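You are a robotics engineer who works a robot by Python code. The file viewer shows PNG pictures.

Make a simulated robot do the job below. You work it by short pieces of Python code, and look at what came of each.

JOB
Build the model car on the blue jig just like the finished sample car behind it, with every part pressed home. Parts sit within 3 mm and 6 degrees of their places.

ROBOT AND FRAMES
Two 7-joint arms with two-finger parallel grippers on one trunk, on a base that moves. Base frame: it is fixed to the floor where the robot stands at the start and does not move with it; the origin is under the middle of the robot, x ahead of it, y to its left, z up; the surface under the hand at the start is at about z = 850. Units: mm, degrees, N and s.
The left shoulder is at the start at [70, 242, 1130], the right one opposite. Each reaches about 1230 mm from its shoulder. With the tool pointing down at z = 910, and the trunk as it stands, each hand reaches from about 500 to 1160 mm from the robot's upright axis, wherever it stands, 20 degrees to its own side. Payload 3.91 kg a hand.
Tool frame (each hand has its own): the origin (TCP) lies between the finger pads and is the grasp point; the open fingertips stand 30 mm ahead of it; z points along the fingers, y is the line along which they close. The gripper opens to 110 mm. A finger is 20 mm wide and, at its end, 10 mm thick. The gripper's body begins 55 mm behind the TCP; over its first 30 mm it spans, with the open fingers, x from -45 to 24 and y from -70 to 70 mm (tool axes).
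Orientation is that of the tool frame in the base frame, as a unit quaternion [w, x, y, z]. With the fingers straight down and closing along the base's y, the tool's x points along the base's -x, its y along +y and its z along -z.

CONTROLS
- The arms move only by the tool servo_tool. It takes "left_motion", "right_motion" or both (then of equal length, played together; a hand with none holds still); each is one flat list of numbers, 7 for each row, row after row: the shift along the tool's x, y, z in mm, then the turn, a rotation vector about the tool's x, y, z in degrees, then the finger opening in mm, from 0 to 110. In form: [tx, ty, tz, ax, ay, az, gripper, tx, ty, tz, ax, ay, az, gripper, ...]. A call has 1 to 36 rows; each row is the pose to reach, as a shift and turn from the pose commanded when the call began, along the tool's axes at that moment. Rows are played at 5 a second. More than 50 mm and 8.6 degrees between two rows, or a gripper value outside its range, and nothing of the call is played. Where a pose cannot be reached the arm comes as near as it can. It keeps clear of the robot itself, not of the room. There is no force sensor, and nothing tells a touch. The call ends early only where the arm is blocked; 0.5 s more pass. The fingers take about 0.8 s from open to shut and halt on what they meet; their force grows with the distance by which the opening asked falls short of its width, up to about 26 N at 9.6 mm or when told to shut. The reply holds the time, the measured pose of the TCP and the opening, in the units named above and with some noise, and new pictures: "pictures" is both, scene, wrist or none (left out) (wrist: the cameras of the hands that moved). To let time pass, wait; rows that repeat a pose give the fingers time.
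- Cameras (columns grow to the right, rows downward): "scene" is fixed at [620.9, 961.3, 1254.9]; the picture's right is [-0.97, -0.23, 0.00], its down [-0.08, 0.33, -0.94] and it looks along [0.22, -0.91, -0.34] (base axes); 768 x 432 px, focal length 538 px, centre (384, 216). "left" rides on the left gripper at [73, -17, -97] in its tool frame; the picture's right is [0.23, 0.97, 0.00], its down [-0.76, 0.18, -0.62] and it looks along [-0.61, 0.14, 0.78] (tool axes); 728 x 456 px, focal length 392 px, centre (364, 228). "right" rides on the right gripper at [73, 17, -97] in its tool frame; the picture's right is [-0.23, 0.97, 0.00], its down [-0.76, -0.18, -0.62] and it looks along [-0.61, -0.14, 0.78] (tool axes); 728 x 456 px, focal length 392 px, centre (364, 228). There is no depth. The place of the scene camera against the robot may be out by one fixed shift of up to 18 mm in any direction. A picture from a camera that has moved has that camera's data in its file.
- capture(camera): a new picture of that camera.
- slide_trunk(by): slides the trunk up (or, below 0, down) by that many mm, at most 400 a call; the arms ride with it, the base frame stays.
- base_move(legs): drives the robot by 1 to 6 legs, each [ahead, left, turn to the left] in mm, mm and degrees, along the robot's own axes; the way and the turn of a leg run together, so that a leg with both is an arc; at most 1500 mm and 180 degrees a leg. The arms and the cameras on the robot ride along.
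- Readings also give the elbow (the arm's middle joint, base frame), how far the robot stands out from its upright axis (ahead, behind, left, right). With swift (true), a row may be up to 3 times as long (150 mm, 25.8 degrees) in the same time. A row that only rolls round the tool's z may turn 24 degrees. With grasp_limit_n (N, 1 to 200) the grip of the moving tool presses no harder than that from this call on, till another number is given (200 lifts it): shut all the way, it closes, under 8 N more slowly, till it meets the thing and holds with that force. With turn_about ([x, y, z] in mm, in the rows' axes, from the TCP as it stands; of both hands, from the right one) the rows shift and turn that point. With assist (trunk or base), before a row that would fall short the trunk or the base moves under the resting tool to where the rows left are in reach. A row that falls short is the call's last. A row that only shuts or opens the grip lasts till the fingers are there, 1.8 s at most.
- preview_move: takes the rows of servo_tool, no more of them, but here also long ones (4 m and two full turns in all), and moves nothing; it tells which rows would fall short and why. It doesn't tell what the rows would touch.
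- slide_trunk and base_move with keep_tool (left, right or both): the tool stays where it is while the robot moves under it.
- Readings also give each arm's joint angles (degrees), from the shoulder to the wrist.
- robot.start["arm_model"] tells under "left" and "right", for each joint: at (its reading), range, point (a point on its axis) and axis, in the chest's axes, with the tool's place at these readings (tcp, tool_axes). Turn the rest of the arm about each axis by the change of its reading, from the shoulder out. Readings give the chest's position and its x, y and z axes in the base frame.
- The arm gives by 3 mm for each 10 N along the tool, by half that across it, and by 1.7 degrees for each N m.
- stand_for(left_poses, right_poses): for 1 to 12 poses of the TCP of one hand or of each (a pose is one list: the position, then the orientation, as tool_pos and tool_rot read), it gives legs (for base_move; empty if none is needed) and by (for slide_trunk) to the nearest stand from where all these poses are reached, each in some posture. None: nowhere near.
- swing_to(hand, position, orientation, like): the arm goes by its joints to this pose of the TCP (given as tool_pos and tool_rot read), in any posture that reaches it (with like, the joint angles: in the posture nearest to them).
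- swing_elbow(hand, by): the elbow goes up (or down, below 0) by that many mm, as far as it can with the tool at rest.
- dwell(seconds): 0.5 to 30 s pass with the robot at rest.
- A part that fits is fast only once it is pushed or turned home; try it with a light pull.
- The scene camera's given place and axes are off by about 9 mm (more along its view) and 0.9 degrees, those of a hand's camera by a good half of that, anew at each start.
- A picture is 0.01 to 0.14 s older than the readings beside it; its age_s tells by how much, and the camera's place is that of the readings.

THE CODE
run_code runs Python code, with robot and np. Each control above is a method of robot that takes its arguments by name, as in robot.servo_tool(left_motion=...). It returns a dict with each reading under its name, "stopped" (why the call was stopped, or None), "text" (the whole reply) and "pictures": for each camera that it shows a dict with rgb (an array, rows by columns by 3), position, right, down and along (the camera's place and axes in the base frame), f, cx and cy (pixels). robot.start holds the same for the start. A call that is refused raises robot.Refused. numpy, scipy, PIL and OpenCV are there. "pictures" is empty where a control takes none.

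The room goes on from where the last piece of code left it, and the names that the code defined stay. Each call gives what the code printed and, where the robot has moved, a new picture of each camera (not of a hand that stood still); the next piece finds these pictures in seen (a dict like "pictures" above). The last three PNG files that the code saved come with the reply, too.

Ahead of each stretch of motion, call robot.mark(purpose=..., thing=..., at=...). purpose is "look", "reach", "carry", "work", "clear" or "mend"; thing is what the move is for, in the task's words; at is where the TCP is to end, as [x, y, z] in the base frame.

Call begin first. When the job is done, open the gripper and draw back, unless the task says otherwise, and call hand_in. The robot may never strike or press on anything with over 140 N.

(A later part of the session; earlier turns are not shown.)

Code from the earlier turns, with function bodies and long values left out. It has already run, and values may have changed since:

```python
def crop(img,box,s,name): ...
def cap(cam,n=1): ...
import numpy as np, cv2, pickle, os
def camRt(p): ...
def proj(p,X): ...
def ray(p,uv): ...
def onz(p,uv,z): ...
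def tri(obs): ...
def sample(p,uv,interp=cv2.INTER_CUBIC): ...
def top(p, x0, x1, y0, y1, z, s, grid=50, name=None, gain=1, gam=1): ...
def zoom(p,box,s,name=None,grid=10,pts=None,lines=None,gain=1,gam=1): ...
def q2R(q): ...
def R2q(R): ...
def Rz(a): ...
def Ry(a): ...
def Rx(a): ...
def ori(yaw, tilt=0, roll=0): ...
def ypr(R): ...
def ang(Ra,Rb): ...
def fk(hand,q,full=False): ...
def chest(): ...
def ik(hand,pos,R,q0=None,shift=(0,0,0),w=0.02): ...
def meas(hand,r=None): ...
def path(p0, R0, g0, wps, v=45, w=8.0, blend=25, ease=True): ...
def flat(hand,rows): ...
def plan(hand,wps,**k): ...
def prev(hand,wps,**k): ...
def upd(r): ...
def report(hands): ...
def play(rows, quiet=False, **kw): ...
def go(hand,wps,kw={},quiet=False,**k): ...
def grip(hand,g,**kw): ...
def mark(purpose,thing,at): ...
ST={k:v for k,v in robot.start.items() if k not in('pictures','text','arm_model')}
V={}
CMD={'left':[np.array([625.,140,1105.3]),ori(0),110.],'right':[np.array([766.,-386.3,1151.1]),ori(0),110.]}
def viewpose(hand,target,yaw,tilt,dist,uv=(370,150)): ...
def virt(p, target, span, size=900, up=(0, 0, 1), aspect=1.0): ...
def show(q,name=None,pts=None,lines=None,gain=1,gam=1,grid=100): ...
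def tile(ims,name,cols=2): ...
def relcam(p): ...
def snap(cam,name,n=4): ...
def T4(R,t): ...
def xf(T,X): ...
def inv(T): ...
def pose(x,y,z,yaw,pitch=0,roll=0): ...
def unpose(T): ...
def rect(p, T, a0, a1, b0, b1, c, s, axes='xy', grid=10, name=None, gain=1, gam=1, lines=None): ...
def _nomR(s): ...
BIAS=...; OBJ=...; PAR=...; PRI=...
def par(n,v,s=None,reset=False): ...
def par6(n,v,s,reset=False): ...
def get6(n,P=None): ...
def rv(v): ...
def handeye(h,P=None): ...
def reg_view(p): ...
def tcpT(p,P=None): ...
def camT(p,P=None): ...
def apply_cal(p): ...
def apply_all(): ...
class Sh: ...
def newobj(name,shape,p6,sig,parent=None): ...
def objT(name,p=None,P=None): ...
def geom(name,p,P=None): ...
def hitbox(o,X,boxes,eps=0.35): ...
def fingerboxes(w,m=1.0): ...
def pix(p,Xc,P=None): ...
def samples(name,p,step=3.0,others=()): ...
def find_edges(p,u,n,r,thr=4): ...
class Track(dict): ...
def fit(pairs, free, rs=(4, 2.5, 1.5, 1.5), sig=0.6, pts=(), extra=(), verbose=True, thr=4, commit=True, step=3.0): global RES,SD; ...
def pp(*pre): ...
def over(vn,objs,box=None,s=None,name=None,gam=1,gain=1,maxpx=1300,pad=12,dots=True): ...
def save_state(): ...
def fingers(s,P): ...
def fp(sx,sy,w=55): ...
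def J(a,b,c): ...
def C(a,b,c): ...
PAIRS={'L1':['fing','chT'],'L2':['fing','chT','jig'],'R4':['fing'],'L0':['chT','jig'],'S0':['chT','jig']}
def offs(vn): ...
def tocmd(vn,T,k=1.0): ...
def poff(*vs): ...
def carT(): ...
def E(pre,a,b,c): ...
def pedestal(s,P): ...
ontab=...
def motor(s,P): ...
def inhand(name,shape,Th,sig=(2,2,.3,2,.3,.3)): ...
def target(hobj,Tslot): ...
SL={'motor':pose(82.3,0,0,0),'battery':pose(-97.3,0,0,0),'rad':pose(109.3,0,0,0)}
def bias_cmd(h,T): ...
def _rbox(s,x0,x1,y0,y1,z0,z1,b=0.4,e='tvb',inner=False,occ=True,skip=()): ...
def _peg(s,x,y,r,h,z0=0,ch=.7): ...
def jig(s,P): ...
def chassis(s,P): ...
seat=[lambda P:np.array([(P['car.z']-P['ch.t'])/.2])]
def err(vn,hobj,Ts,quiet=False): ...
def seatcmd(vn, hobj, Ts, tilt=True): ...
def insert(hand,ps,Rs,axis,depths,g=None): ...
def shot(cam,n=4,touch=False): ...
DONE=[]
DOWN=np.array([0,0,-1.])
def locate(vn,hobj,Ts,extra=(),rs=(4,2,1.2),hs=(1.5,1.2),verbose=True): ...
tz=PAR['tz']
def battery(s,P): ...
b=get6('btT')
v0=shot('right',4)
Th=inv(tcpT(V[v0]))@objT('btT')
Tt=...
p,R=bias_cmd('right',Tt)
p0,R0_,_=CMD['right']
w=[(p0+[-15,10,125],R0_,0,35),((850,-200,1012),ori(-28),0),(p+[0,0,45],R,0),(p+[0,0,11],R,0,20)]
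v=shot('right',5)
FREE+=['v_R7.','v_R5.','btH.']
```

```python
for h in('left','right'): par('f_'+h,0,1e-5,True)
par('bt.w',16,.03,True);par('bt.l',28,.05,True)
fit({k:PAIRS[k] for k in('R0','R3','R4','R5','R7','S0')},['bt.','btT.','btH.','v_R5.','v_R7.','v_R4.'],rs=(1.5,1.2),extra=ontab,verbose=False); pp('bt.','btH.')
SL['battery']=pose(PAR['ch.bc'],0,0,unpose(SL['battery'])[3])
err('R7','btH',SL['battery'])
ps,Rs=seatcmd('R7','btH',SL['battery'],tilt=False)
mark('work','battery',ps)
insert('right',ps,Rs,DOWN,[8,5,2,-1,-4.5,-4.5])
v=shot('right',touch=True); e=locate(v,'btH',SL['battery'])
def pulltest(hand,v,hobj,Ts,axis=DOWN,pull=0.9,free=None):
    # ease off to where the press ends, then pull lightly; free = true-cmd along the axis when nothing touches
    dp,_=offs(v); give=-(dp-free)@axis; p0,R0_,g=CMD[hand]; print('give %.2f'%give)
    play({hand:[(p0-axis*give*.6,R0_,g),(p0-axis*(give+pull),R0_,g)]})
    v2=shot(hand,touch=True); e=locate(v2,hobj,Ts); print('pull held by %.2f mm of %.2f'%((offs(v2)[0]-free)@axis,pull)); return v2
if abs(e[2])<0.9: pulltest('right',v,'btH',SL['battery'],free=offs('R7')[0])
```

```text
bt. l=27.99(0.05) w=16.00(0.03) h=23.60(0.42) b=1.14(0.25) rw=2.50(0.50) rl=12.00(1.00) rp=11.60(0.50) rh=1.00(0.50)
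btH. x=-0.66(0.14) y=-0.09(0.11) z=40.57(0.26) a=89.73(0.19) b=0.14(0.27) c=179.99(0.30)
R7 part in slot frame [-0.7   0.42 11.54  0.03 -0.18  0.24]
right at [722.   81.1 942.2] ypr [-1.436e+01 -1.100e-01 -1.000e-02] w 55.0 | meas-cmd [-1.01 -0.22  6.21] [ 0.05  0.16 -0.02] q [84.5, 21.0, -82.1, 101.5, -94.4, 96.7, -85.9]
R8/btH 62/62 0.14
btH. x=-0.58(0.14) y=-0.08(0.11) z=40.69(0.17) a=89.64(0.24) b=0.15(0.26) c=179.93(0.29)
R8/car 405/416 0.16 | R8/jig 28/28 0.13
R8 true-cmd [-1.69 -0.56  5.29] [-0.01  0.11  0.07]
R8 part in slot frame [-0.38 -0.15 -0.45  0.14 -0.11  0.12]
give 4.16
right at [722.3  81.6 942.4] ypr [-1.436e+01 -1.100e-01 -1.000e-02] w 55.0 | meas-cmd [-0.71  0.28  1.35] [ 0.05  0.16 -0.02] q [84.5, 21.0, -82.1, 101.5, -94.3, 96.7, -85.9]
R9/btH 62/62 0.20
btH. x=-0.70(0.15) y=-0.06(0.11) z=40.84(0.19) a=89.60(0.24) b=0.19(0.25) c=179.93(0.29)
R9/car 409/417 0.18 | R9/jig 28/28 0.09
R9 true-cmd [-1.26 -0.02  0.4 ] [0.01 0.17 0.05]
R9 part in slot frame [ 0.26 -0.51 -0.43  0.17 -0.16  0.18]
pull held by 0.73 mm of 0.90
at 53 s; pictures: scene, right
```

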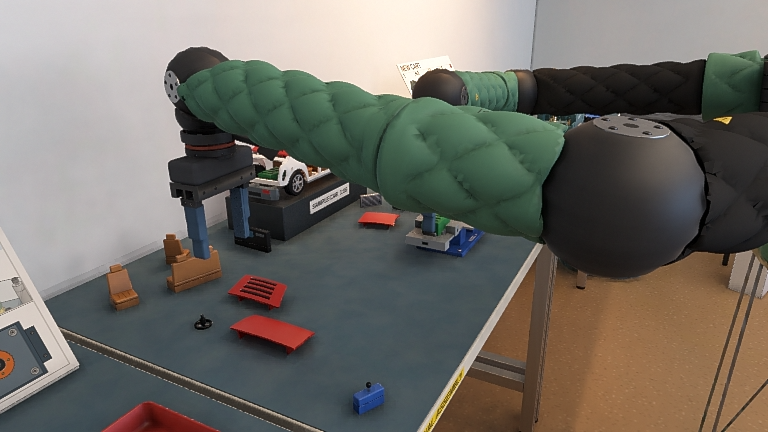

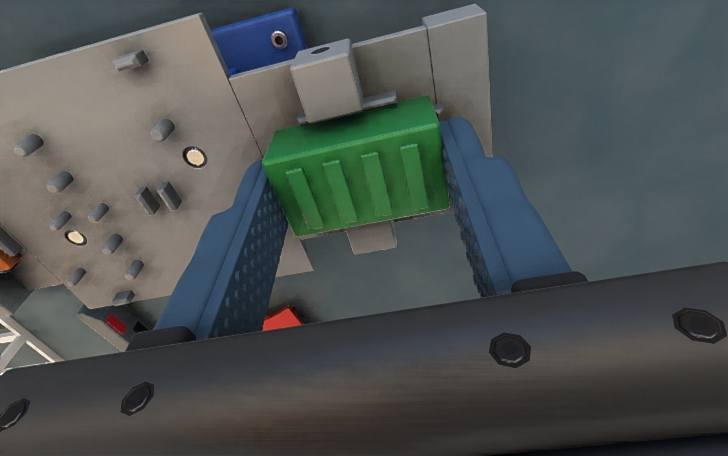

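```python
newobj('btC',battery,[PAR['ch.bc'],0,0,0,0,0],[.3,.3,.3,.3,.1,.1],'car'); DONE.append('btC'); save_state()
tz=PAR['tz']
for nm,v,uv in[('S bl','S0',(361.3,207.5)),('S br','S0',(382,203.3))]: print(nm,np.round(onz(V[v],uv,tz),1))
tile([zoom(V['S0'],(352,185,392,215),17),zoom(V['R0'],(590,72,655,135),9,gam=.8),zoom(V['L0'],(12,200,75,250),11),zoom(V['R1'],(295,100,375,175),8,gam=.7)],'a.png')
```

```text
S bl [ 919.7 -141.7  849.5]
S br [ 881.2 -180.   849.5]
at 53 s; pictures: a.png
```

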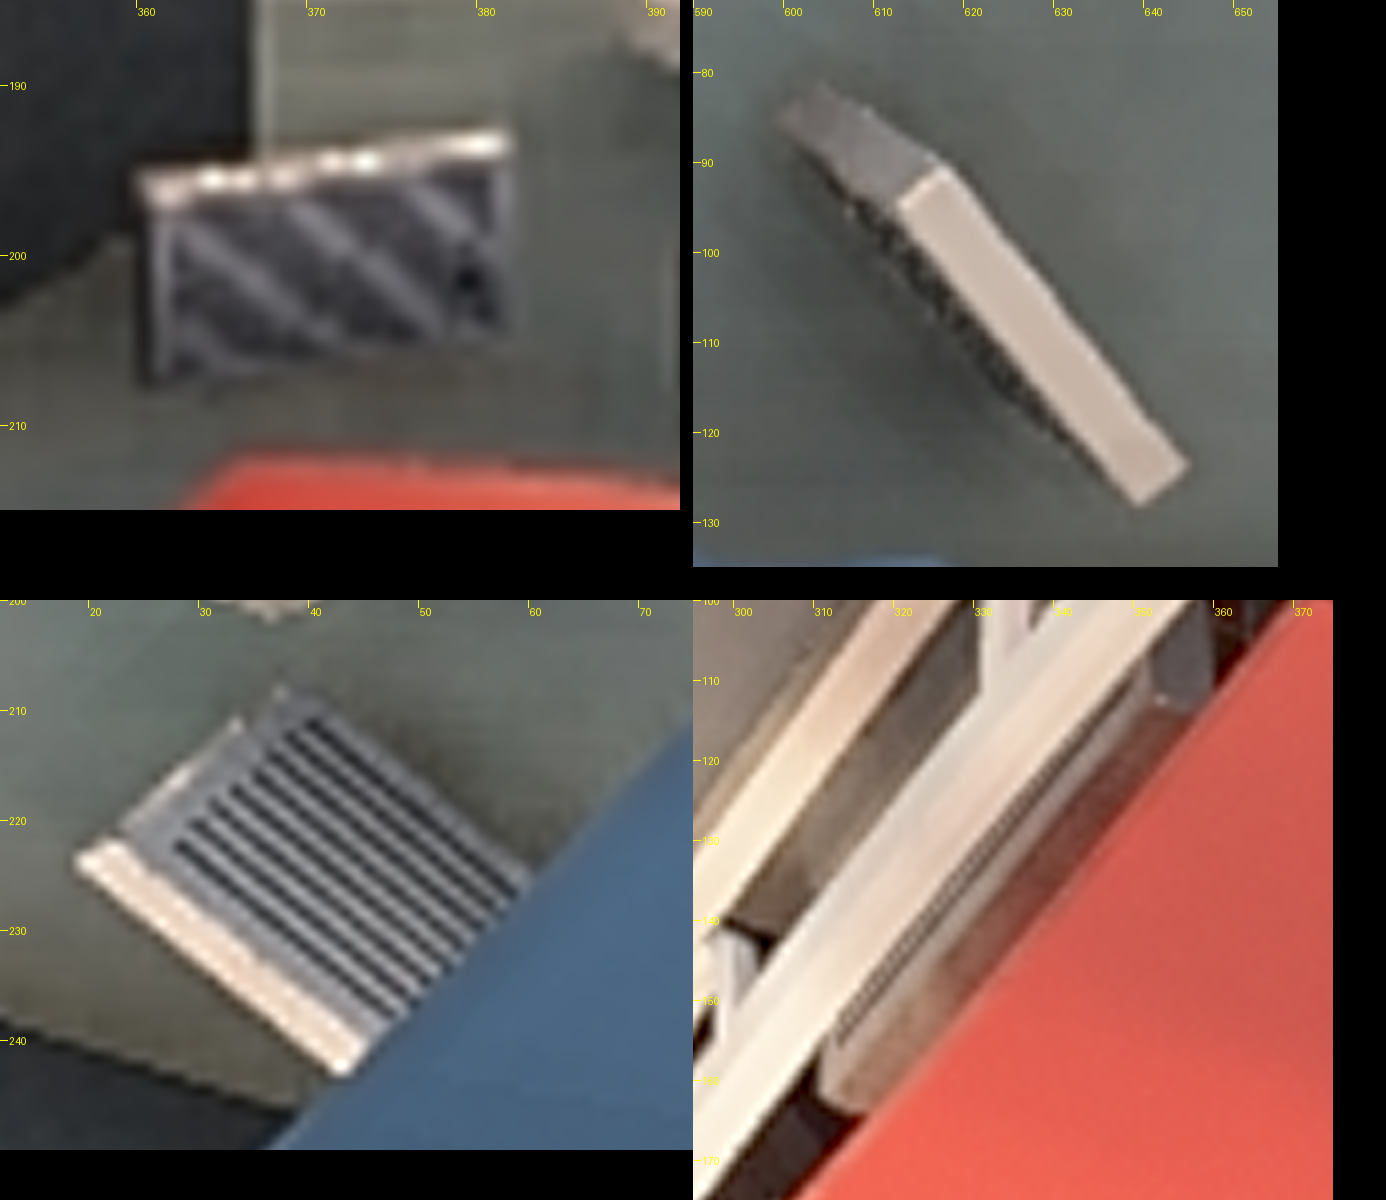

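```python
def boxlines(T,b):
    x0,x1,y0,y1,z0,z1=b; c=[(x0,y0),(x1,y0),(x1,y1),(x0,y1),(x0,y0)]
    return [xf(T,[(x,y,z) for x,y in c]) for z in(z0,z1)]+[xf(T,[(x,y,z0),(x,y,z1)]) for x,y in c[:4]]
I=[]
for s,l in(('S7','L19'),('S1','L1'),('S2','L4'),('S6','L8')):
    T=tcpT(V[l]); u=proj(V[s],xf(T,(10,0,-70))); r=85 if s=='S7' else 68
    I.append(zoom(V[s],(int(u[0]-r),int(u[1]-r),int(u[0]+r),int(u[1]+r)),340/r,gam=.55,gain=1.2,grid=50,lines=boxlines(T,(-45,24,-70,70,-85,-55))+[xf(T,[(73,-17,-97),(60,-14,-80)])]))
tile(I,'a.png')
HE=handeye('left')
for uv in((45,286),(672,376)):
    d=HE[:3,:3]@np.array([(uv[0]-364)/391.7,(uv[1]-228)/391.7,1]); print(np.round(HE[:3,3]+d*(-55.6-HE[2,3])/d[2],1))
```

```text
[ 22.9 -54.4 -55.6]
[ 23.4  53.4 -55.6]
at 53 s; pictures: a.png
```

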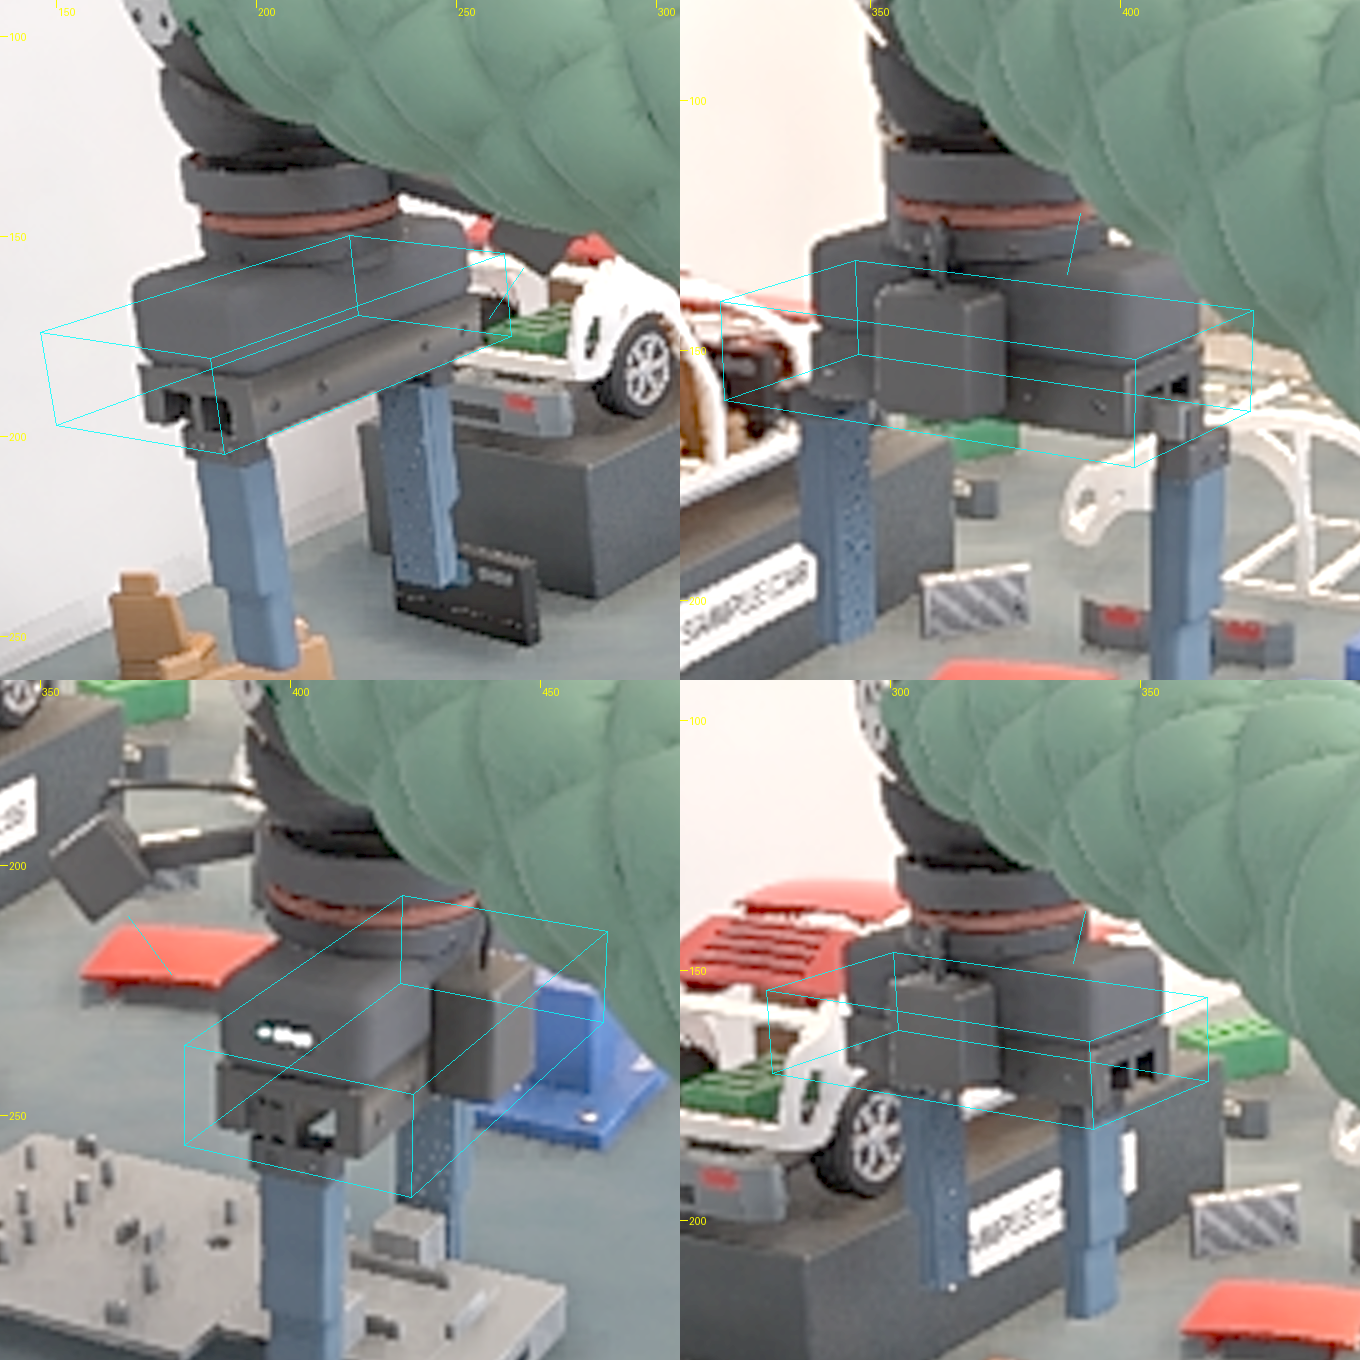

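```python
lib8=r'''
def boxpts(b,st=6):
    ax=[np.linspace(b[2*i],b[2*i+1],max(2,int(abs(b[2*i+1]-b[2*i])/st)+2)) for i in range(3)]
    G=np.stack(np.meshgrid(*ax,indexing='ij'),-1).reshape(-1,3)
    return G[((np.isclose(G,np.array(b[0::2])))|(np.isclose(G,np.array(b[1::2])))).any(1)]
def grip_pts(hand,w,cons=True):
    sy=-17 if hand=='left' else 17
    D={'housing':boxpts((-24,24,-56,56,-96,-55)),'back':boxpts((-45,-24,-55 if cons else -22,55 if cons else 22,-100,-55)),'flange':boxpts((-38,38,-38,38,-150,-96)),'wrist':boxpts((-45,45,-45,45,-235,-150),12),
       'camera':boxpts((58,100,sy-20,sy+20,-132,-86))}
    D['fingers']=np.concatenate([boxpts(b,3) for s in(1,-1) for b in((-10,10,s*w/2,s*(w/2+10),5,30),(-10,10,s*w/2,s*(w/2+15),-55,5))])
    return D
OBS={}
def sdist(T,b,X):
    Y=xf(inv(T),X); lo=np.array(b[0::2]);hi=np.array(b[1::2]); q=np.maximum(lo-Y,Y-hi)
    return np.linalg.norm(np.maximum(q,0),axis=1)+np.minimum(q.max(1),0)
def clear(hand,rows,held=None,skip=(),lim=12,cons=True):
    best={}
    for i,(p,R,g) in enumerate(rows):
        T=T4(R,p+BIAS[hand]); D=grip_pts(hand,g if held is None else held[2],cons)
        if held is not None: D['held']=xf(pose(*get6(held[0])),boxpts(held[1],4))
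        for k,X in D.items():
            X=xf(T,X)
            for o,(To,bs) in OBS.items():
                if o in skip: continue
                d=min(sdist(To,b,X).min() for b in bs)
                if d<lim and d<best.get((k,o),(1e9,))[0]: best[(k,o)]=(round(float(d),1),i)
    print('clearance (%d rows):'%len(rows),best); return best
'''
open('lib8.py','w').write(lib8); exec(lib8)
OBS['table']=(pose(0,0,tz,0),[(-2000,2000,-2000,2000,-100,0)])
OBS['pedestal']=(objT('ped'),[(-160,160,-71,71,0,69)])
OBS['sample']=(objT('sam'),[(-158,142,-56,56,-24,56),(-122,60,-52,52,56,80),(-90,25,-46,46,80,92)])
OBS['wall']=(objT('ped'),[(-2000,2000,105,300,0,1000)])
OBS['shell']=(pose(748,-283,tz,-14),[(-140,140,-58,58,0,60),(-40,100,-50,50,60,92)])
OBS['car']=(objT('car'),[(-145,128,-56,56,-50,0),(-125,-68,-38,38,0,24),(65,100,-38,38,0,14),(65,100,-16,16,0,30),(-40,50,-52,52,0,9),(103,117,-30,30,0,9.5)])
print(xf(inv(objT('ped')),onz(V['R0'],[(220,262),(500,266)],tz)))
for k,v in dict(l=27,w=3,h=30).items(): par('ra.'+k,v,1.5)
def radiator(s,P): s.rbox(-P['ra.w'],P['ra.w'],-P['ra.l'],P['ra.l'],0,P['ra.h'],.4,inner=True)
newobj('raT',radiator,[902.5,-163,tz,-45,0,0],[10,10,.2,5,.01,.01])
fit({k:['raT'] for k in('R0','S0','L0')},['ra.','raT.'],rs=(4,2.5,1.5,1.2)); pp('ra.','raT.')
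r_=get6('raT'); Rr=ori(r_[3],15)
pg=np.array([r_[0],r_[1],tz+18.5])-Rr@np.array([-1,0,30])   # fingertip middle 18.5 mm over the table
p0,R0_,_=CMD['right']
w=[(p0+[0,0,55],R0_,70,30),(pg-BIAS['right']-Rr[:,2]*50,Rr,72)]
print(prev('right',w)); clear('right',plan('right',w)[2:]+[(pg-BIAS['right'],Rr,72)])
tile([over(k,['raT'],maxpx=500) for k in('R0','S0','L0')],'a.png',3)
```

```text
[[ 5.44838892e+02  1.16399896e+02 -1.51568794e-01]
 [ 1.56734944e+02  1.17652914e+02 -1.67630401e-01]]
R0/raT 17/28 0.36 | S0/raT 1/1 0.01
ra. l=27.03(1.48) w=2.10(0.34) h=29.93(1.33)
raT. x=900.79(1.63) y=-162.58(1.39) z=849.49(0.20) a=-50.66(1.58) b=0.00(0.01) c=-0.00(0.01)
(10, 'every row is in reach')
clearance (9 rows): {('back', 'sample'): (11.4, 8), ('fingers', 'pedestal'): (10.9, 8)}
Traceback (most recent call last):
  File "code51", line 47, in <module>
    tile([over(k,['raT'],maxpx=500) for k in('R0','S0','L0')],'a.png',3)
          ~~~~^^^^^^^^^^^^^^^^^^^^^
ValueError: zero-size array to reduction operation minimum which has no identity
at 53 s; pictures: scene
```

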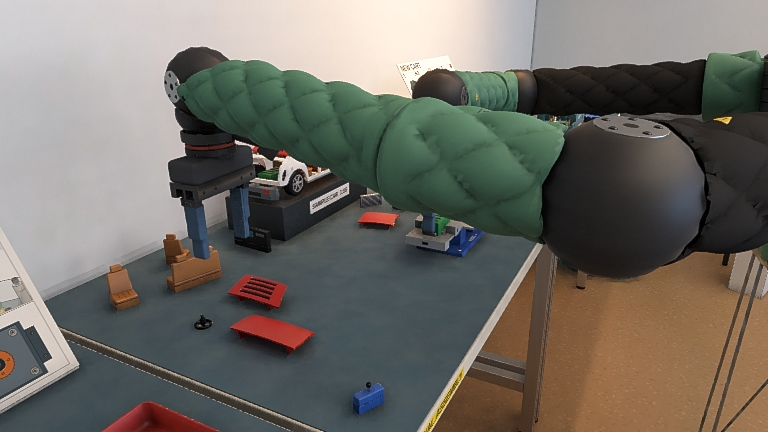

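```python
def fingerboxes(w,m=0.6):
    B=[(-45,23.5+m,-75,75,-90,-55)]
    for s in(1,-1):
        for z0,z1,t,xx in((5,30+m,10.5,10),(-48,6,15.5,10),(-56,-47,16,12.5)):
            y=sorted([s*(w/2+.2-m),s*(w/2+t+m)]); B.append((-xx-m,xx+m,y[0],y[1],z0,z1))
    return B
for k,v in dict(l=27,w=3,h=30).items(): par('ra.'+k,v,1.5,True)
newobj('raT',radiator,[902.5,-163,tz,-45,0,0],[10,10,.2,5,.01,.01])
RP=[(v,'raT',E('ra.',*a),b,.6) for v,a,b in[('R0',('w','-l','h'),(612.7,94.7)),('R0',('-w','-l','h'),(617.8,90.2)),('R0',('-w','l','h'),(645,123.5)),('R0',('w','l','h'),(639.6,128.2)),('L0',('w','-l','h'),(18.7,223.6)),('L0',('-w','-l','h'),(22.3,221.8)),('L0',('-w','-l',0),(38.5,208)),('S3',('-w','l',0),(361.3,207.5)),('S3',('-w','-l','h'),(382,193.8))]]
fit({},['ra.','raT.'],rs=(1,),pts=RP); fit({k:['raT'] for k in('R0','S3','L0')},['ra.','raT.'],rs=(1.5,1.2)); pp('ra.','raT.')
r_=get6('raT'); Rr=ori(r_[3],15)
pg=np.array([r_[0],r_[1],tz+18.5])-Rr@np.array([0,0,30])
p0,R0_,_=CMD['right']
w=[(p0+[0,0,55],R0_,70,30),(pg-BIAS['right']+[-12,5,45],Rr,70)]
print(prev('right',w)); clear('right',plan('right',w)[2:]+[(pg-BIAS['right'],Rr,66)])
tile([over(k,['raT'],maxpx=500) for k in('R0','S3','L0')],'a.png',3)
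```

```text
pts [[-0.3, 0.4], [0.0, 0.5], [-0.0, 0.4], [0.1, -0.4], [0.1, -0.0], [-0.1, 0.2], [0.6, -1.2], [-0.1, 0.4], [0.3, -0.5]]
R0/raT 53/53 0.27 | S3/raT 23/24 0.63 | L0/raT 31/31 0.21
ra. l=26.03(0.30) w=3.11(0.08) h=27.44(0.25)
raT. x=900.40(0.24) y=-156.81(0.20) z=849.55(0.18) a=-52.76(0.30) b=0.00(0.01) c=-0.00(0.01)
(10, 'every row is in reach')
clearance (9 rows): {('back', 'sample'): (11.3, 8)}
at 53 s; pictures: scene, a.png
```

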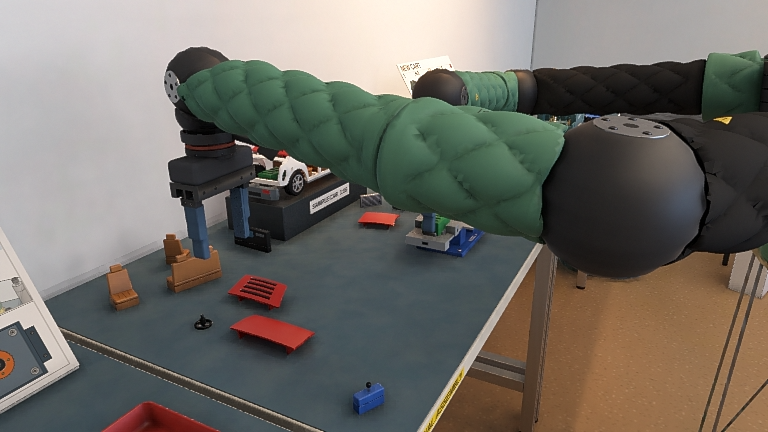

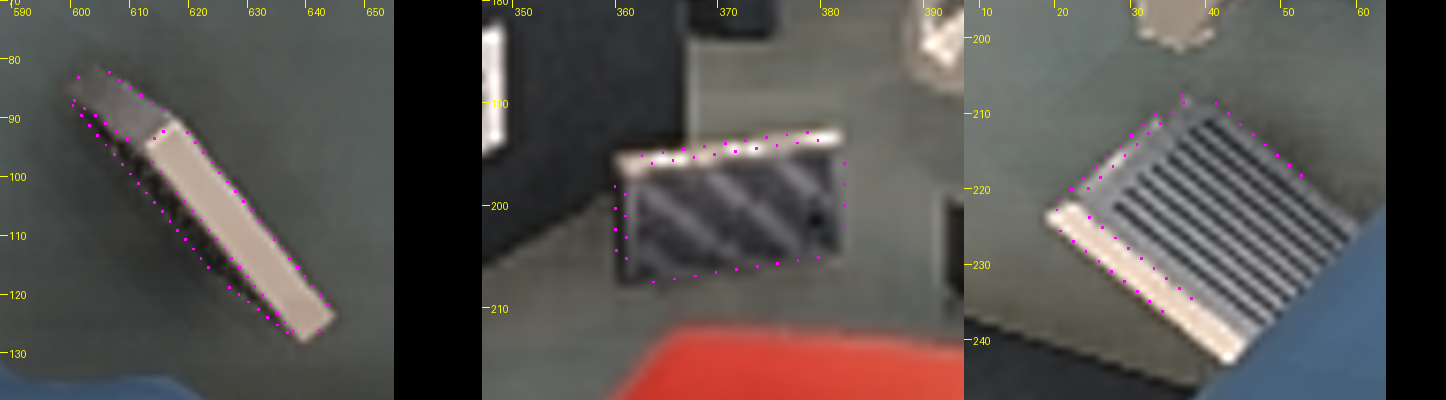

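```python
p0,R0_,_=CMD['right']
mark('clear','battery',p0+[0,0,55])
play({'right':[(p0+[0,0,-.9],R0_,66)]},quiet=True)
mark('reach','radiator',pg)
go('right',w,blend=30)
v=shot('right',5); print(v)
fit({v:['raT','ped']},['v_'+v+'.'],rs=(5,3,1.5)); poff(v)
over(v,['raT'],name='a.png',maxpx=1000,pad=25)
```

```text
right at [ 883.8 -145.5  941.6] ypr [-52.64  14.95  -0.17] w 69.9 | meas-cmd [-1.4   0.33  0.23] [-0.06  0.16  0.08] q [87.5, 33.2, -85.6, 90.8, -106.7, 98.0, -71.2]
R10
R10/raT 139/139 0.12 | R10/ped 84/84 0.16
R10 true-cmd [-1.59  0.36  0.38] [-0.2   0.3   0.09]
at 56 s; pictures: scene, right, a.png
```

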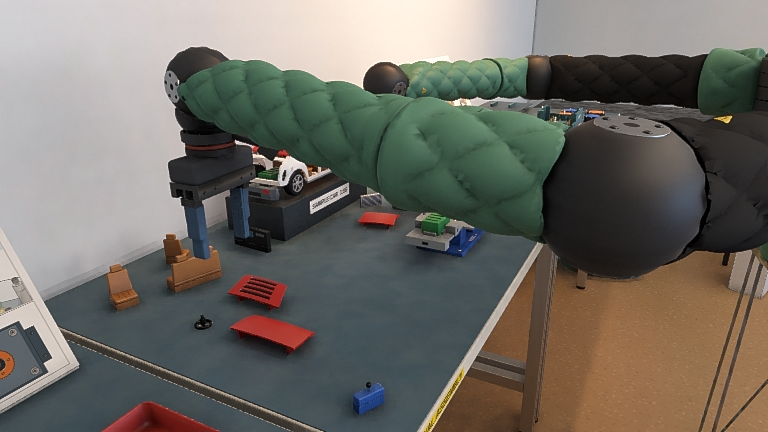

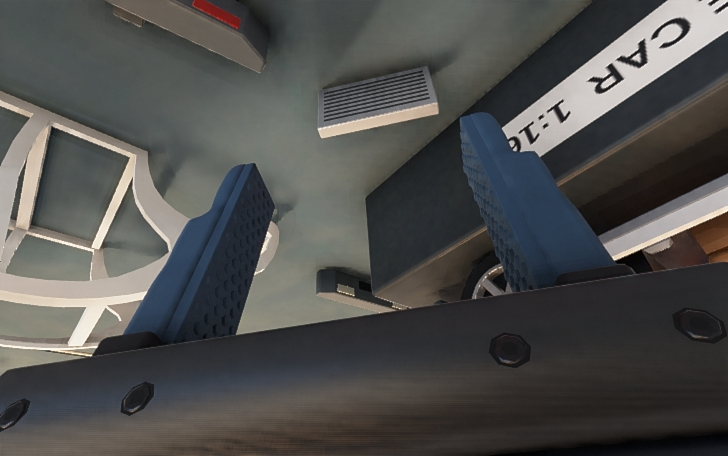

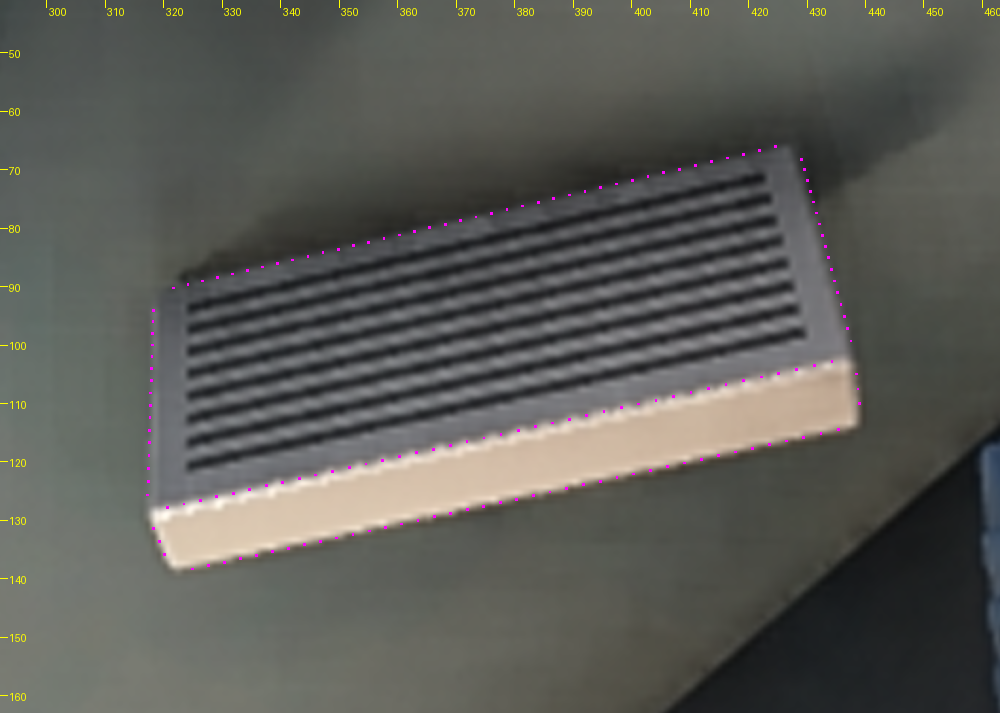

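```python
fit({'R10':['raT','ped'],'R0':['raT'],'L0':['raT']},['ra.','raT.','v_R10.'],rs=(1.5,1.2)); pp('ra.','raT.')
r_=get6('raT'); Rr=ori(r_[3],15)
pg=xf(objT('raT'),(1.5,0,17.5))-Rr@np.array([0,0,30])
p,R=tocmd('R10',T4(Rr,pg))
mark('reach','radiator',p)
go('right',[(p+[0,0,16],R,68),(p,R,64,16)],blend=10)
def grasp(hand,obj,hobj,shape,extra=(),g=0,kw={},sig=(2,2,.3,2,.3,.3)):
    v0=shot(hand,4); fit({v0:[obj]+list(extra)},['v_'+v0+'.'],rs=(4,2,1.2)); poff(v0)
    grip(hand,g,**kw); v=shot(hand,4)
    Th=inv(tcpT(V[v0]))@objT(obj); print(v0,v,'before',np.round(unpose(Th),2))
    inhand(hobj,shape,Th,sig); fit({v:[hobj]},[hobj+'.'],rs=(4,2,1.2)); pp(hobj+'.')
    return v0,v
v0,v=grasp('right','raT','raH',radiator,['ped'])
over(v,['raH'],name='a.png',maxpx=1000,pad=25)
```

```text
R10/raT 137/138 0.08 | R10/ped 84/84 0.13 | R0/raT 52/53 0.25 | L0/raT 31/31 0.20
ra. l=25.85(0.07) w=3.08(0.03) h=27.42(0.11)
raT. x=900.23(0.09) y=-156.96(0.10) z=849.58(0.14) a=-53.02(0.12) b=0.00(0.01) c=0.00(0.01)
right at [ 896.6 -152.   897.1] ypr [-53.35  15.26   0.08] w 63.9 | meas-cmd [-1.59 -0.03  1.2 ] [-0.29 -0.02 -0.2 ] q [85.1, 32.8, -86.8, 88.8, -109.2, 94.8, -71.5]
R11/raT 152/156 0.10 | R11/ped 47/60 0.14
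R11 true-cmd [-1.67  0.37  0.79] [-0.26  0.01 -0.12]
right at [ 896.7 -152.3  897.5] ypr [-53.2   14.95   0.16] w 50.9 | meas-cmd [-1.49 -0.33  1.6 ] [ 0.01  0.1  -0.03] q [85.0, 32.9, -86.7, 88.7, -108.9, 94.7, -71.6]
R11 R12 before [  6.08  -0.29  47.17 179.76 -15.22 179.99]
R12/raH 132/133 0.09
raH. x=6.29(0.10) y=-0.32(0.08) z=47.29(0.21) a=179.56(0.23) b=-14.76(0.15) c=179.98(0.28)
at 58 s; pictures: scene, right, a.png
```

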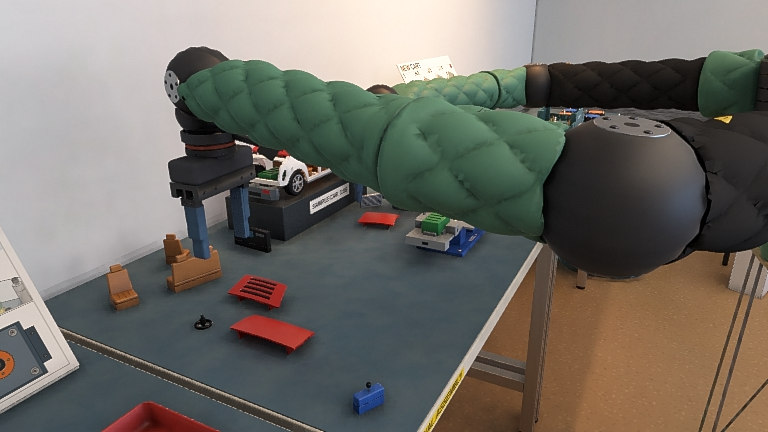

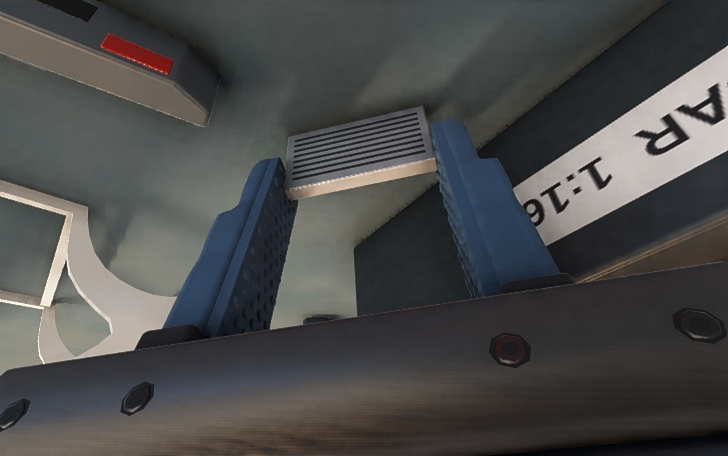

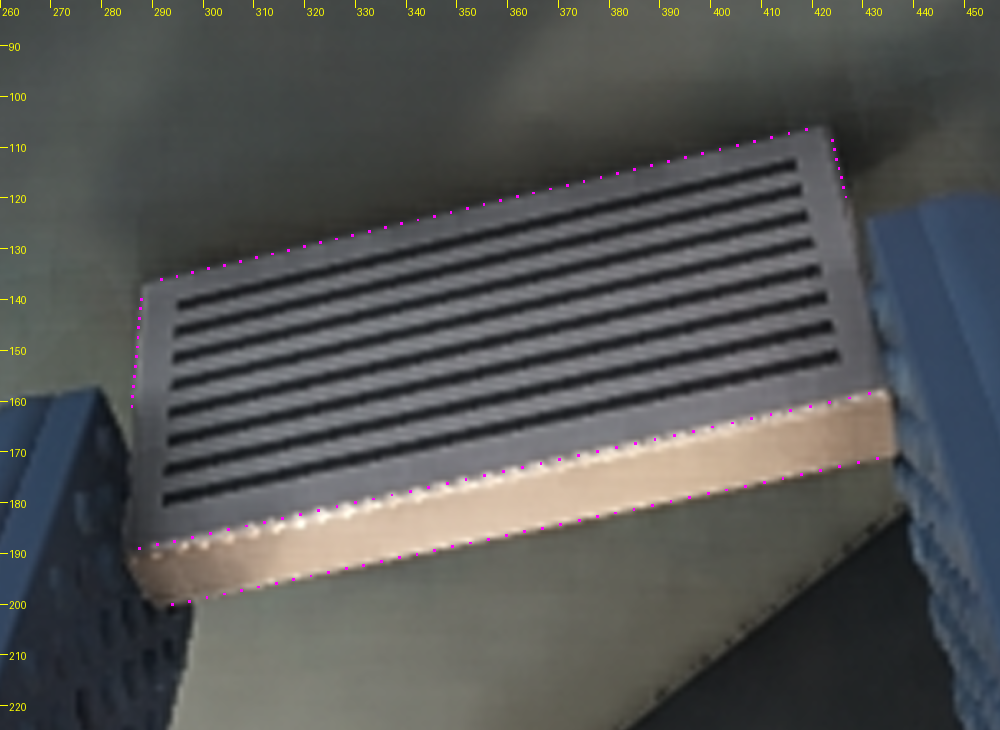

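```python
SL['rad']=pose(PAR['ch.rc'],0,0,0)
def carry(hand,hobj,Ts,hover,thing,hb,lift=(0,0,85),over_=40,mid=(),skip=(),run=True,**k):
    Tt=target(hobj,Ts); p,R=bias_cmd(hand,Tt); print('to',np.round(p,1),np.round(ypr(R),1))
    p0,R0_,g=CMD[hand]
    w=[(p0+np.array(lift),R0_,g,35)]+list(mid)+[(p+[0,0,over_],R,g),(p+[0,0,hover],R,g,20)]
    pv=prev(hand,w,blend=25,**k); print(pv); c=clear(hand,plan(hand,w,blend=25,**k)[1:],(hobj,hb,ST[hand+'_gripper_width']),skip=skip,lim=8)
    if not run or 'every' not in pv[1] or any(x[0]<1 for x in c.values()): print('NOT RUN'); return None
    mark('carry',thing,p); go(hand,w,blend=25,**k)
    v=shot(hand,5); locate(v,hobj,Ts,rs=(6,3,1.5,1.2)); return v
v=carry('right','raH',SL['rad'],14,'radiator',(-3,3,-26,26,0,27.5),lift=(-20,8,90),over_=48)
if v: over(v,['car','raH','~moC'],name='a.png',maxpx=1300)
```

```text
to [ 674.7 -113.6  947.8] [-104.6   14.8    0.3]
(12, 'every row is in reach')
clearance (11 rows): {('held', 'car'): (4.5, 10)}
right at [ 672.7 -114.8  963.3] ypr [-104.7    14.87    0.28] w 50.9 | meas-cmd [-2.05 -1.2   1.48] [-0.1   0.03 -0.15] q [99.3, 37.4, -98.2, 114.5, -85.1, 99.4, 0.9]
R13/raH 114/117 0.35
raH. x=6.38(0.11) y=-0.11(0.10) z=47.54(0.23) a=179.56(0.25) b=-15.65(0.18) c=180.10(0.28)
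R13/car 149/150 0.14
R13 true-cmd [-1.64 -0.78  0.56] [-0.06 -0.12 -0.13]
R13 part in slot frame [ 1.    0.43 13.7  -0.13  0.85  0.25]
at 61 s; pictures: scene, right, a.png
```

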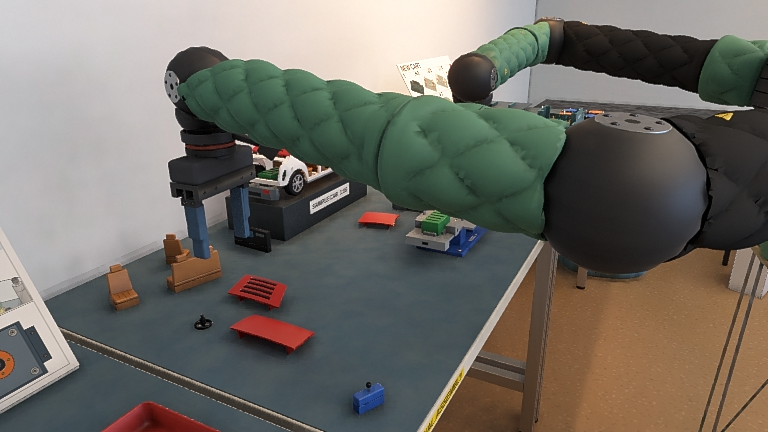

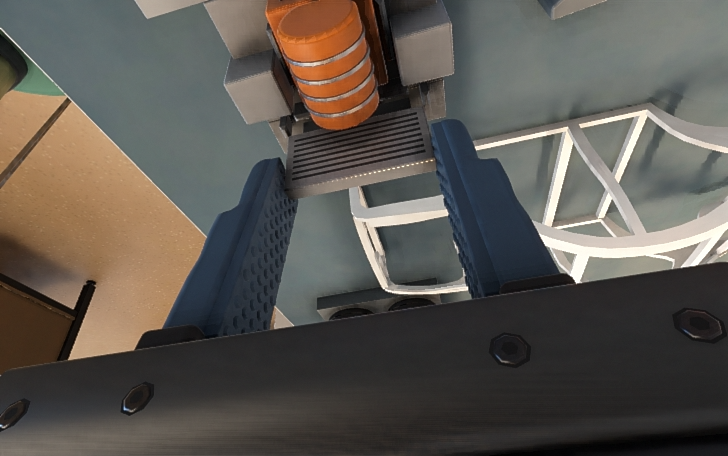

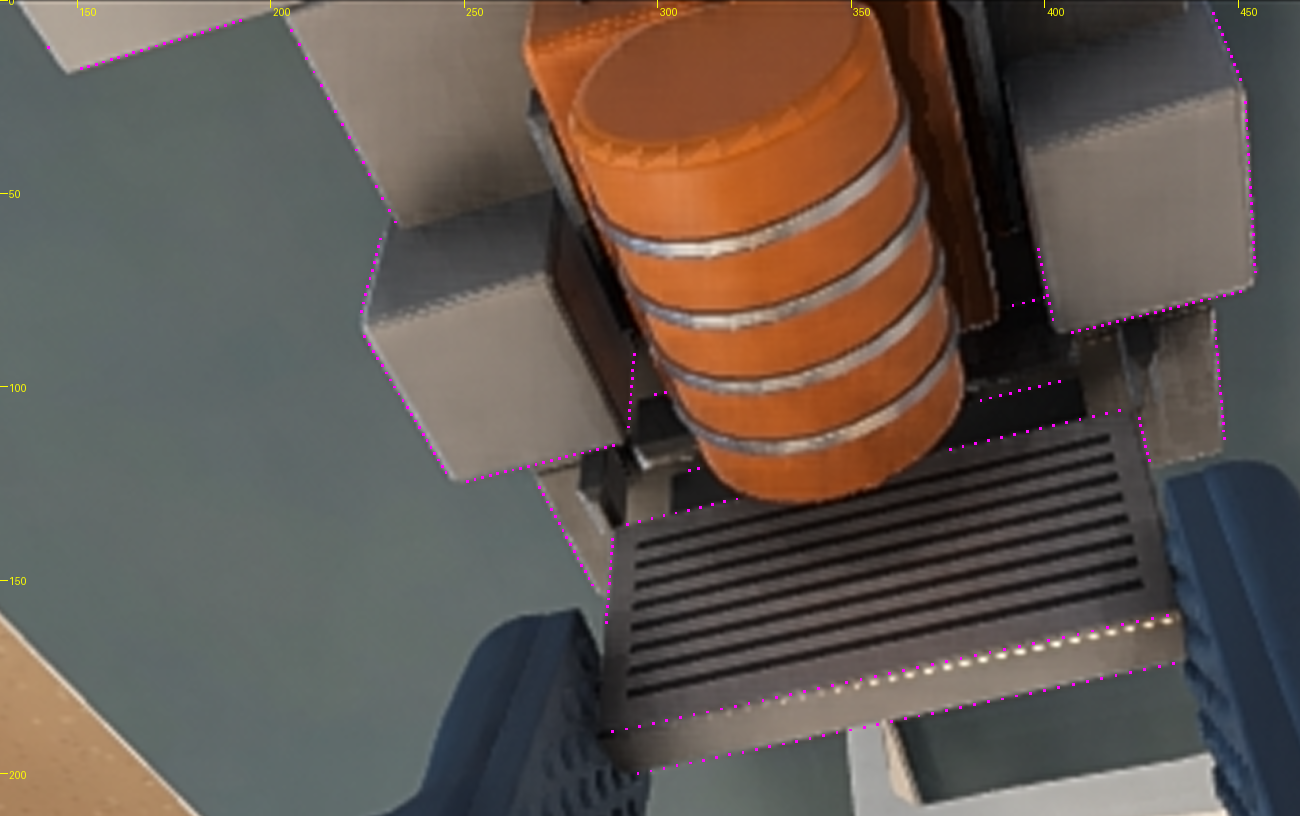

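```python
vh=v
ps,Rs=seatcmd(vh,'raH',SL['rad'],tilt=False)
mark('work','radiator',ps)
insert('right',ps,Rs,DOWN,[11,8,5,2,-1,-4,-4])
v=shot('right',touch=True); e=locate(v,'raH',SL['rad'])
if abs(e[2])<0.9: v=pulltest('right',v,'raH',SL['rad'],free=offs(vh)[0])
over(v,['car','raH','~moC'],name='a.png',maxpx=1300)
```

```text
right at [ 672.3 -112.6  949.7] ypr [-104.47   15.21    0.29] w 50.9 | meas-cmd [-2.29 -0.06  5.59] [-0.42  0.1  -0.04] q [98.3, 37.1, -98.7, 114.2, -86.1, 99.0, 0.9]
R14/raH 85/88 0.32
raH. x=6.51(0.17) y=-0.37(0.09) z=47.34(0.23) a=179.88(0.29) b=-15.61(0.27) c=179.98(0.29)
R14/car 143/147 0.14
R14 true-cmd [-1.25 -0.32  4.51] [-0.55 -0.07 -0.11]
R14 part in slot frame [-0.32  0.08  0.16 -0.28  0.34  0.29]
give 3.95
right at [ 672.4 -112.6  949.7] ypr [-104.48   15.12    0.37] w 50.9 | meas-cmd [-2.19 -0.06  0.74] [-0.35  0.01 -0.03] q [98.3, 37.1, -98.6, 114.3, -86.0, 99.0, 0.9]
R15/raH 86/89 0.32
raH. x=6.48(0.16) y=-0.39(0.09) z=47.38(0.22) a=179.90(0.28) b=-15.61(0.27) c=179.98(0.29)
R15/car 144/147 0.12
R15 true-cmd [-1.24 -0.34 -0.3 ] [-0.5  -0.11 -0.05]
R15 part in slot frame [-0.32  0.1   0.17 -0.24  0.39  0.33]
pull held by 0.86 mm of 0.90
at 63 s; pictures: scene, right, a.png
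```

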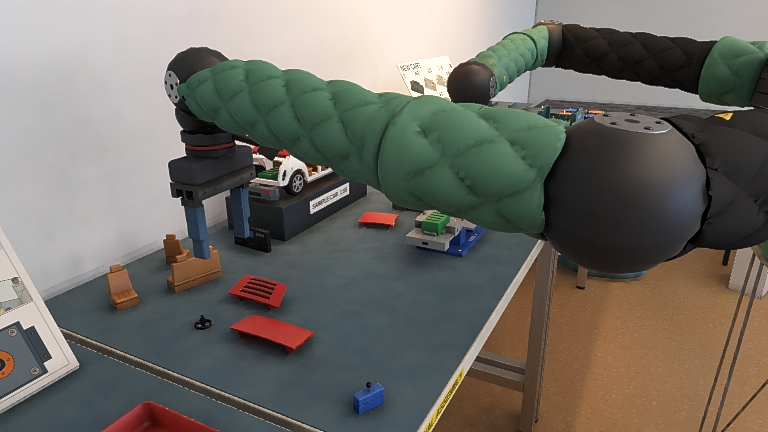

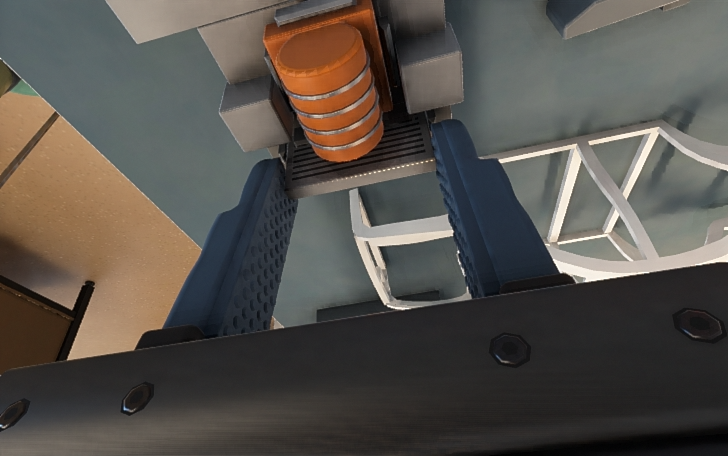

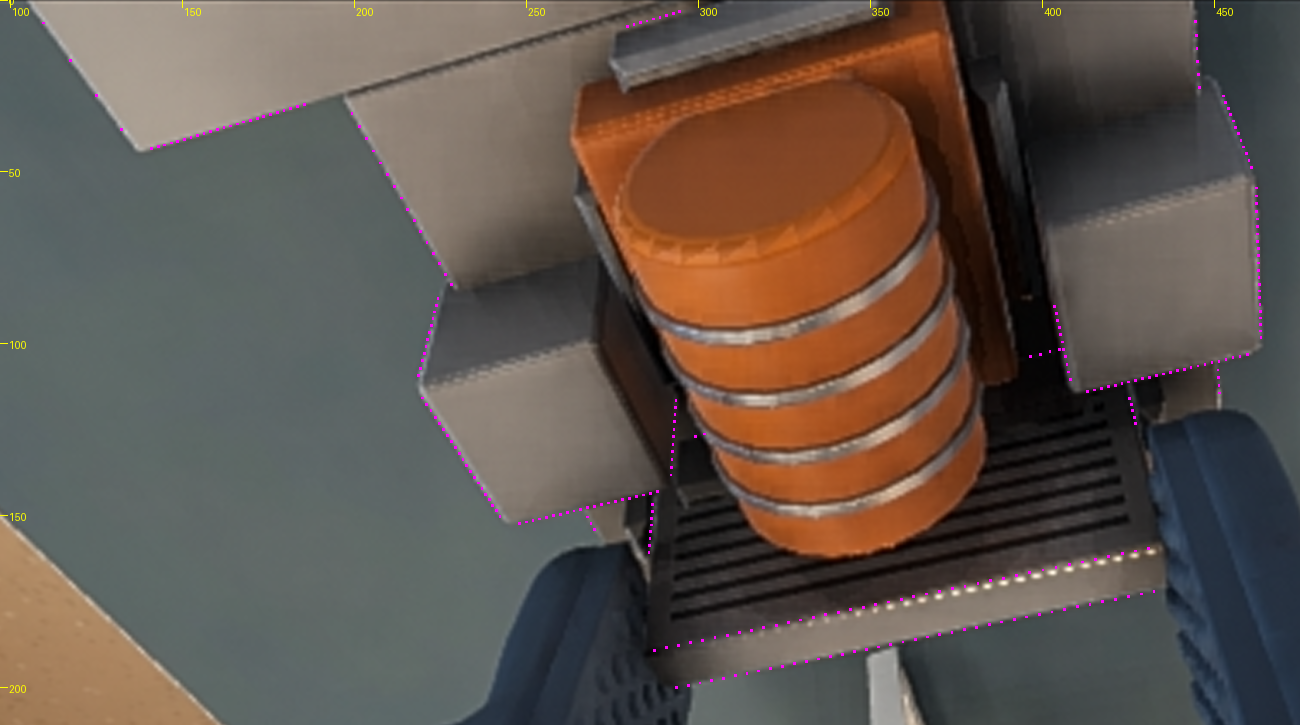

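```python
newobj('raC',radiator,[PAR['ch.rc'],0,0,0,0,0],[.3,.3,.3,.3,.1,.1],'car'); DONE.append('raC'); save_state()
OBS['car'][1].append((106.5,113,-26,26,0,28))
for k,v in dict(w=5,l=41,h=40,hy=24,hz=31,hr=2.6,z1=9.5).items(): par('da.'+k,v,1.5,True)
def dash(s,P):
    g=lambda k:P['da.'+k]
    s.rbox(-g('w'),g('w'),-g('l'),g('l'),0,g('h'),.6)
newobj('daT',dash,[1057.5,112,tz,-107,0,0],[10,10,.2,5,.01,.01])
V['L10']['mask']=[]
fit({'S3':['daT'],'L19':['daT'],'L8':['daT','~ped'],'R2':['daT','~ped']},['da.','daT.'],rs=(5,3,2,1.2)); pp('da.','daT.')
tile([over('S3',['daT'],maxpx=650,gam=.5),over('L19',['daT'],maxpx=800,gam=.5),over('L8',['daT','~ped'],maxpx=650,gam=.5),over('R2',['daT','~ped'],maxpx=650,gam=.5)],'a.png')
for sh in((120,0,0),(140,30,0)):
    print(sh)
    for h,pos,o,q0 in[('right',(1057,112,905),ori(-107),None),('right',(1057,112,960),ori(-107),None),('left',(1150,345,915),ori(30),[88,30,-80,60,-90,95,-120]),('left',(1165,200,915),ori(30),[88,30,-80,60,-90,95,-120]),('left',(700,-10,1000),ori(-14),[88,25,-85,110,-90,95,-100]),('right',(700,-40,1000),ori(-104),None),('left',(740,485,890),ori(50),[88,60,-85,110,-90,95,-100])]:
        q,e,pts=ik(h,pos,o,q0,shift=sh); print(' ',h,pos,np.round(q),round(e,1),np.round(pts[3]))
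```

```text
S3/daT 27/32 0.50 | L19/daT 44/68 0.19 | L8/daT 32/36 0.47 | R2/daT 12/13 0.54
da. w=2.13(0.18) l=42.26(0.32) h=41.90(0.36) hy=24.00(1.50) hz=31.00(1.50) hr=2.60(1.50) z1=9.50(1.50)
daT. x=1059.87(0.16) y=112.96(0.12) z=849.60(0.19) a=-104.57(0.22) b=-0.00(0.01) c=-0.00(0.01)
(120, 0, 0)
  right (1057, 112, 905) [ 91.   7. -95.  62. -87.  86. -18.] 0.0 [ 733. -273. 1133.]
  right (1057, 112, 960) [ 94.   7. -93.  62. -86.  89. -18.] 0.0 [ 732. -274. 1162.]
  left (1150, 345, 915) [  86.   32.  -84.   55.  -95.   92. -128.] 0.0 [ 667.  503. 1100.]
  left (1165, 200, 915) [  86.   22.  -84.   52.  -96.   92. -120.] 0.0 [ 705.  416. 1101.]
  left (700, -10, 1000) [  90.   31.  -82.  123.  -86.   97. -102.] 0.0 [ 676.  488. 1134.]
  right (700, -40, 1000) [ 98.  37. -91. 125. -82.  89.  12.] 0.0 [ 641. -537. 1196.]
  left (740, 485, 890) [ 84.  80. -88. 119. -93.  87. -91.] 0.0 [ 321.  770. 1115.]
(140, 30, 0)
  right (1057, 112, 905) [ 91.  12. -95.  69. -88.  86. -16.] 0.0 [ 748. -285. 1135.]
  right (1057, 112, 960) [ 94.  12. -93.  69. -86.  89. -16.] 0.0 [ 747. -286. 1163.]
  left (1150, 345, 915) [  86.   34.  -83.   61.  -95.   92. -123.] 0.0 [ 682.  542. 1098.]
  left (1165, 200, 915) [  86.   23.  -84.   57.  -96.   92. -116.] 0.0 [ 723.  451. 1098.]
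  left (700, -10, 1000) [ 90.  27. -82. 123. -86.  97. -98.] 0.0 [ 709.  488. 1136.]
  right (700, -40, 1000) [ 99.  41. -91. 129. -82.  89.  12.] 0.0 [ 640. -536. 1196.]
  left (740, 485, 890) [ 83.  80. -88. 123. -93.  87. -87.] 0.0 [ 343.  800. 1115.]
at 63 s; pictures: a.png
```

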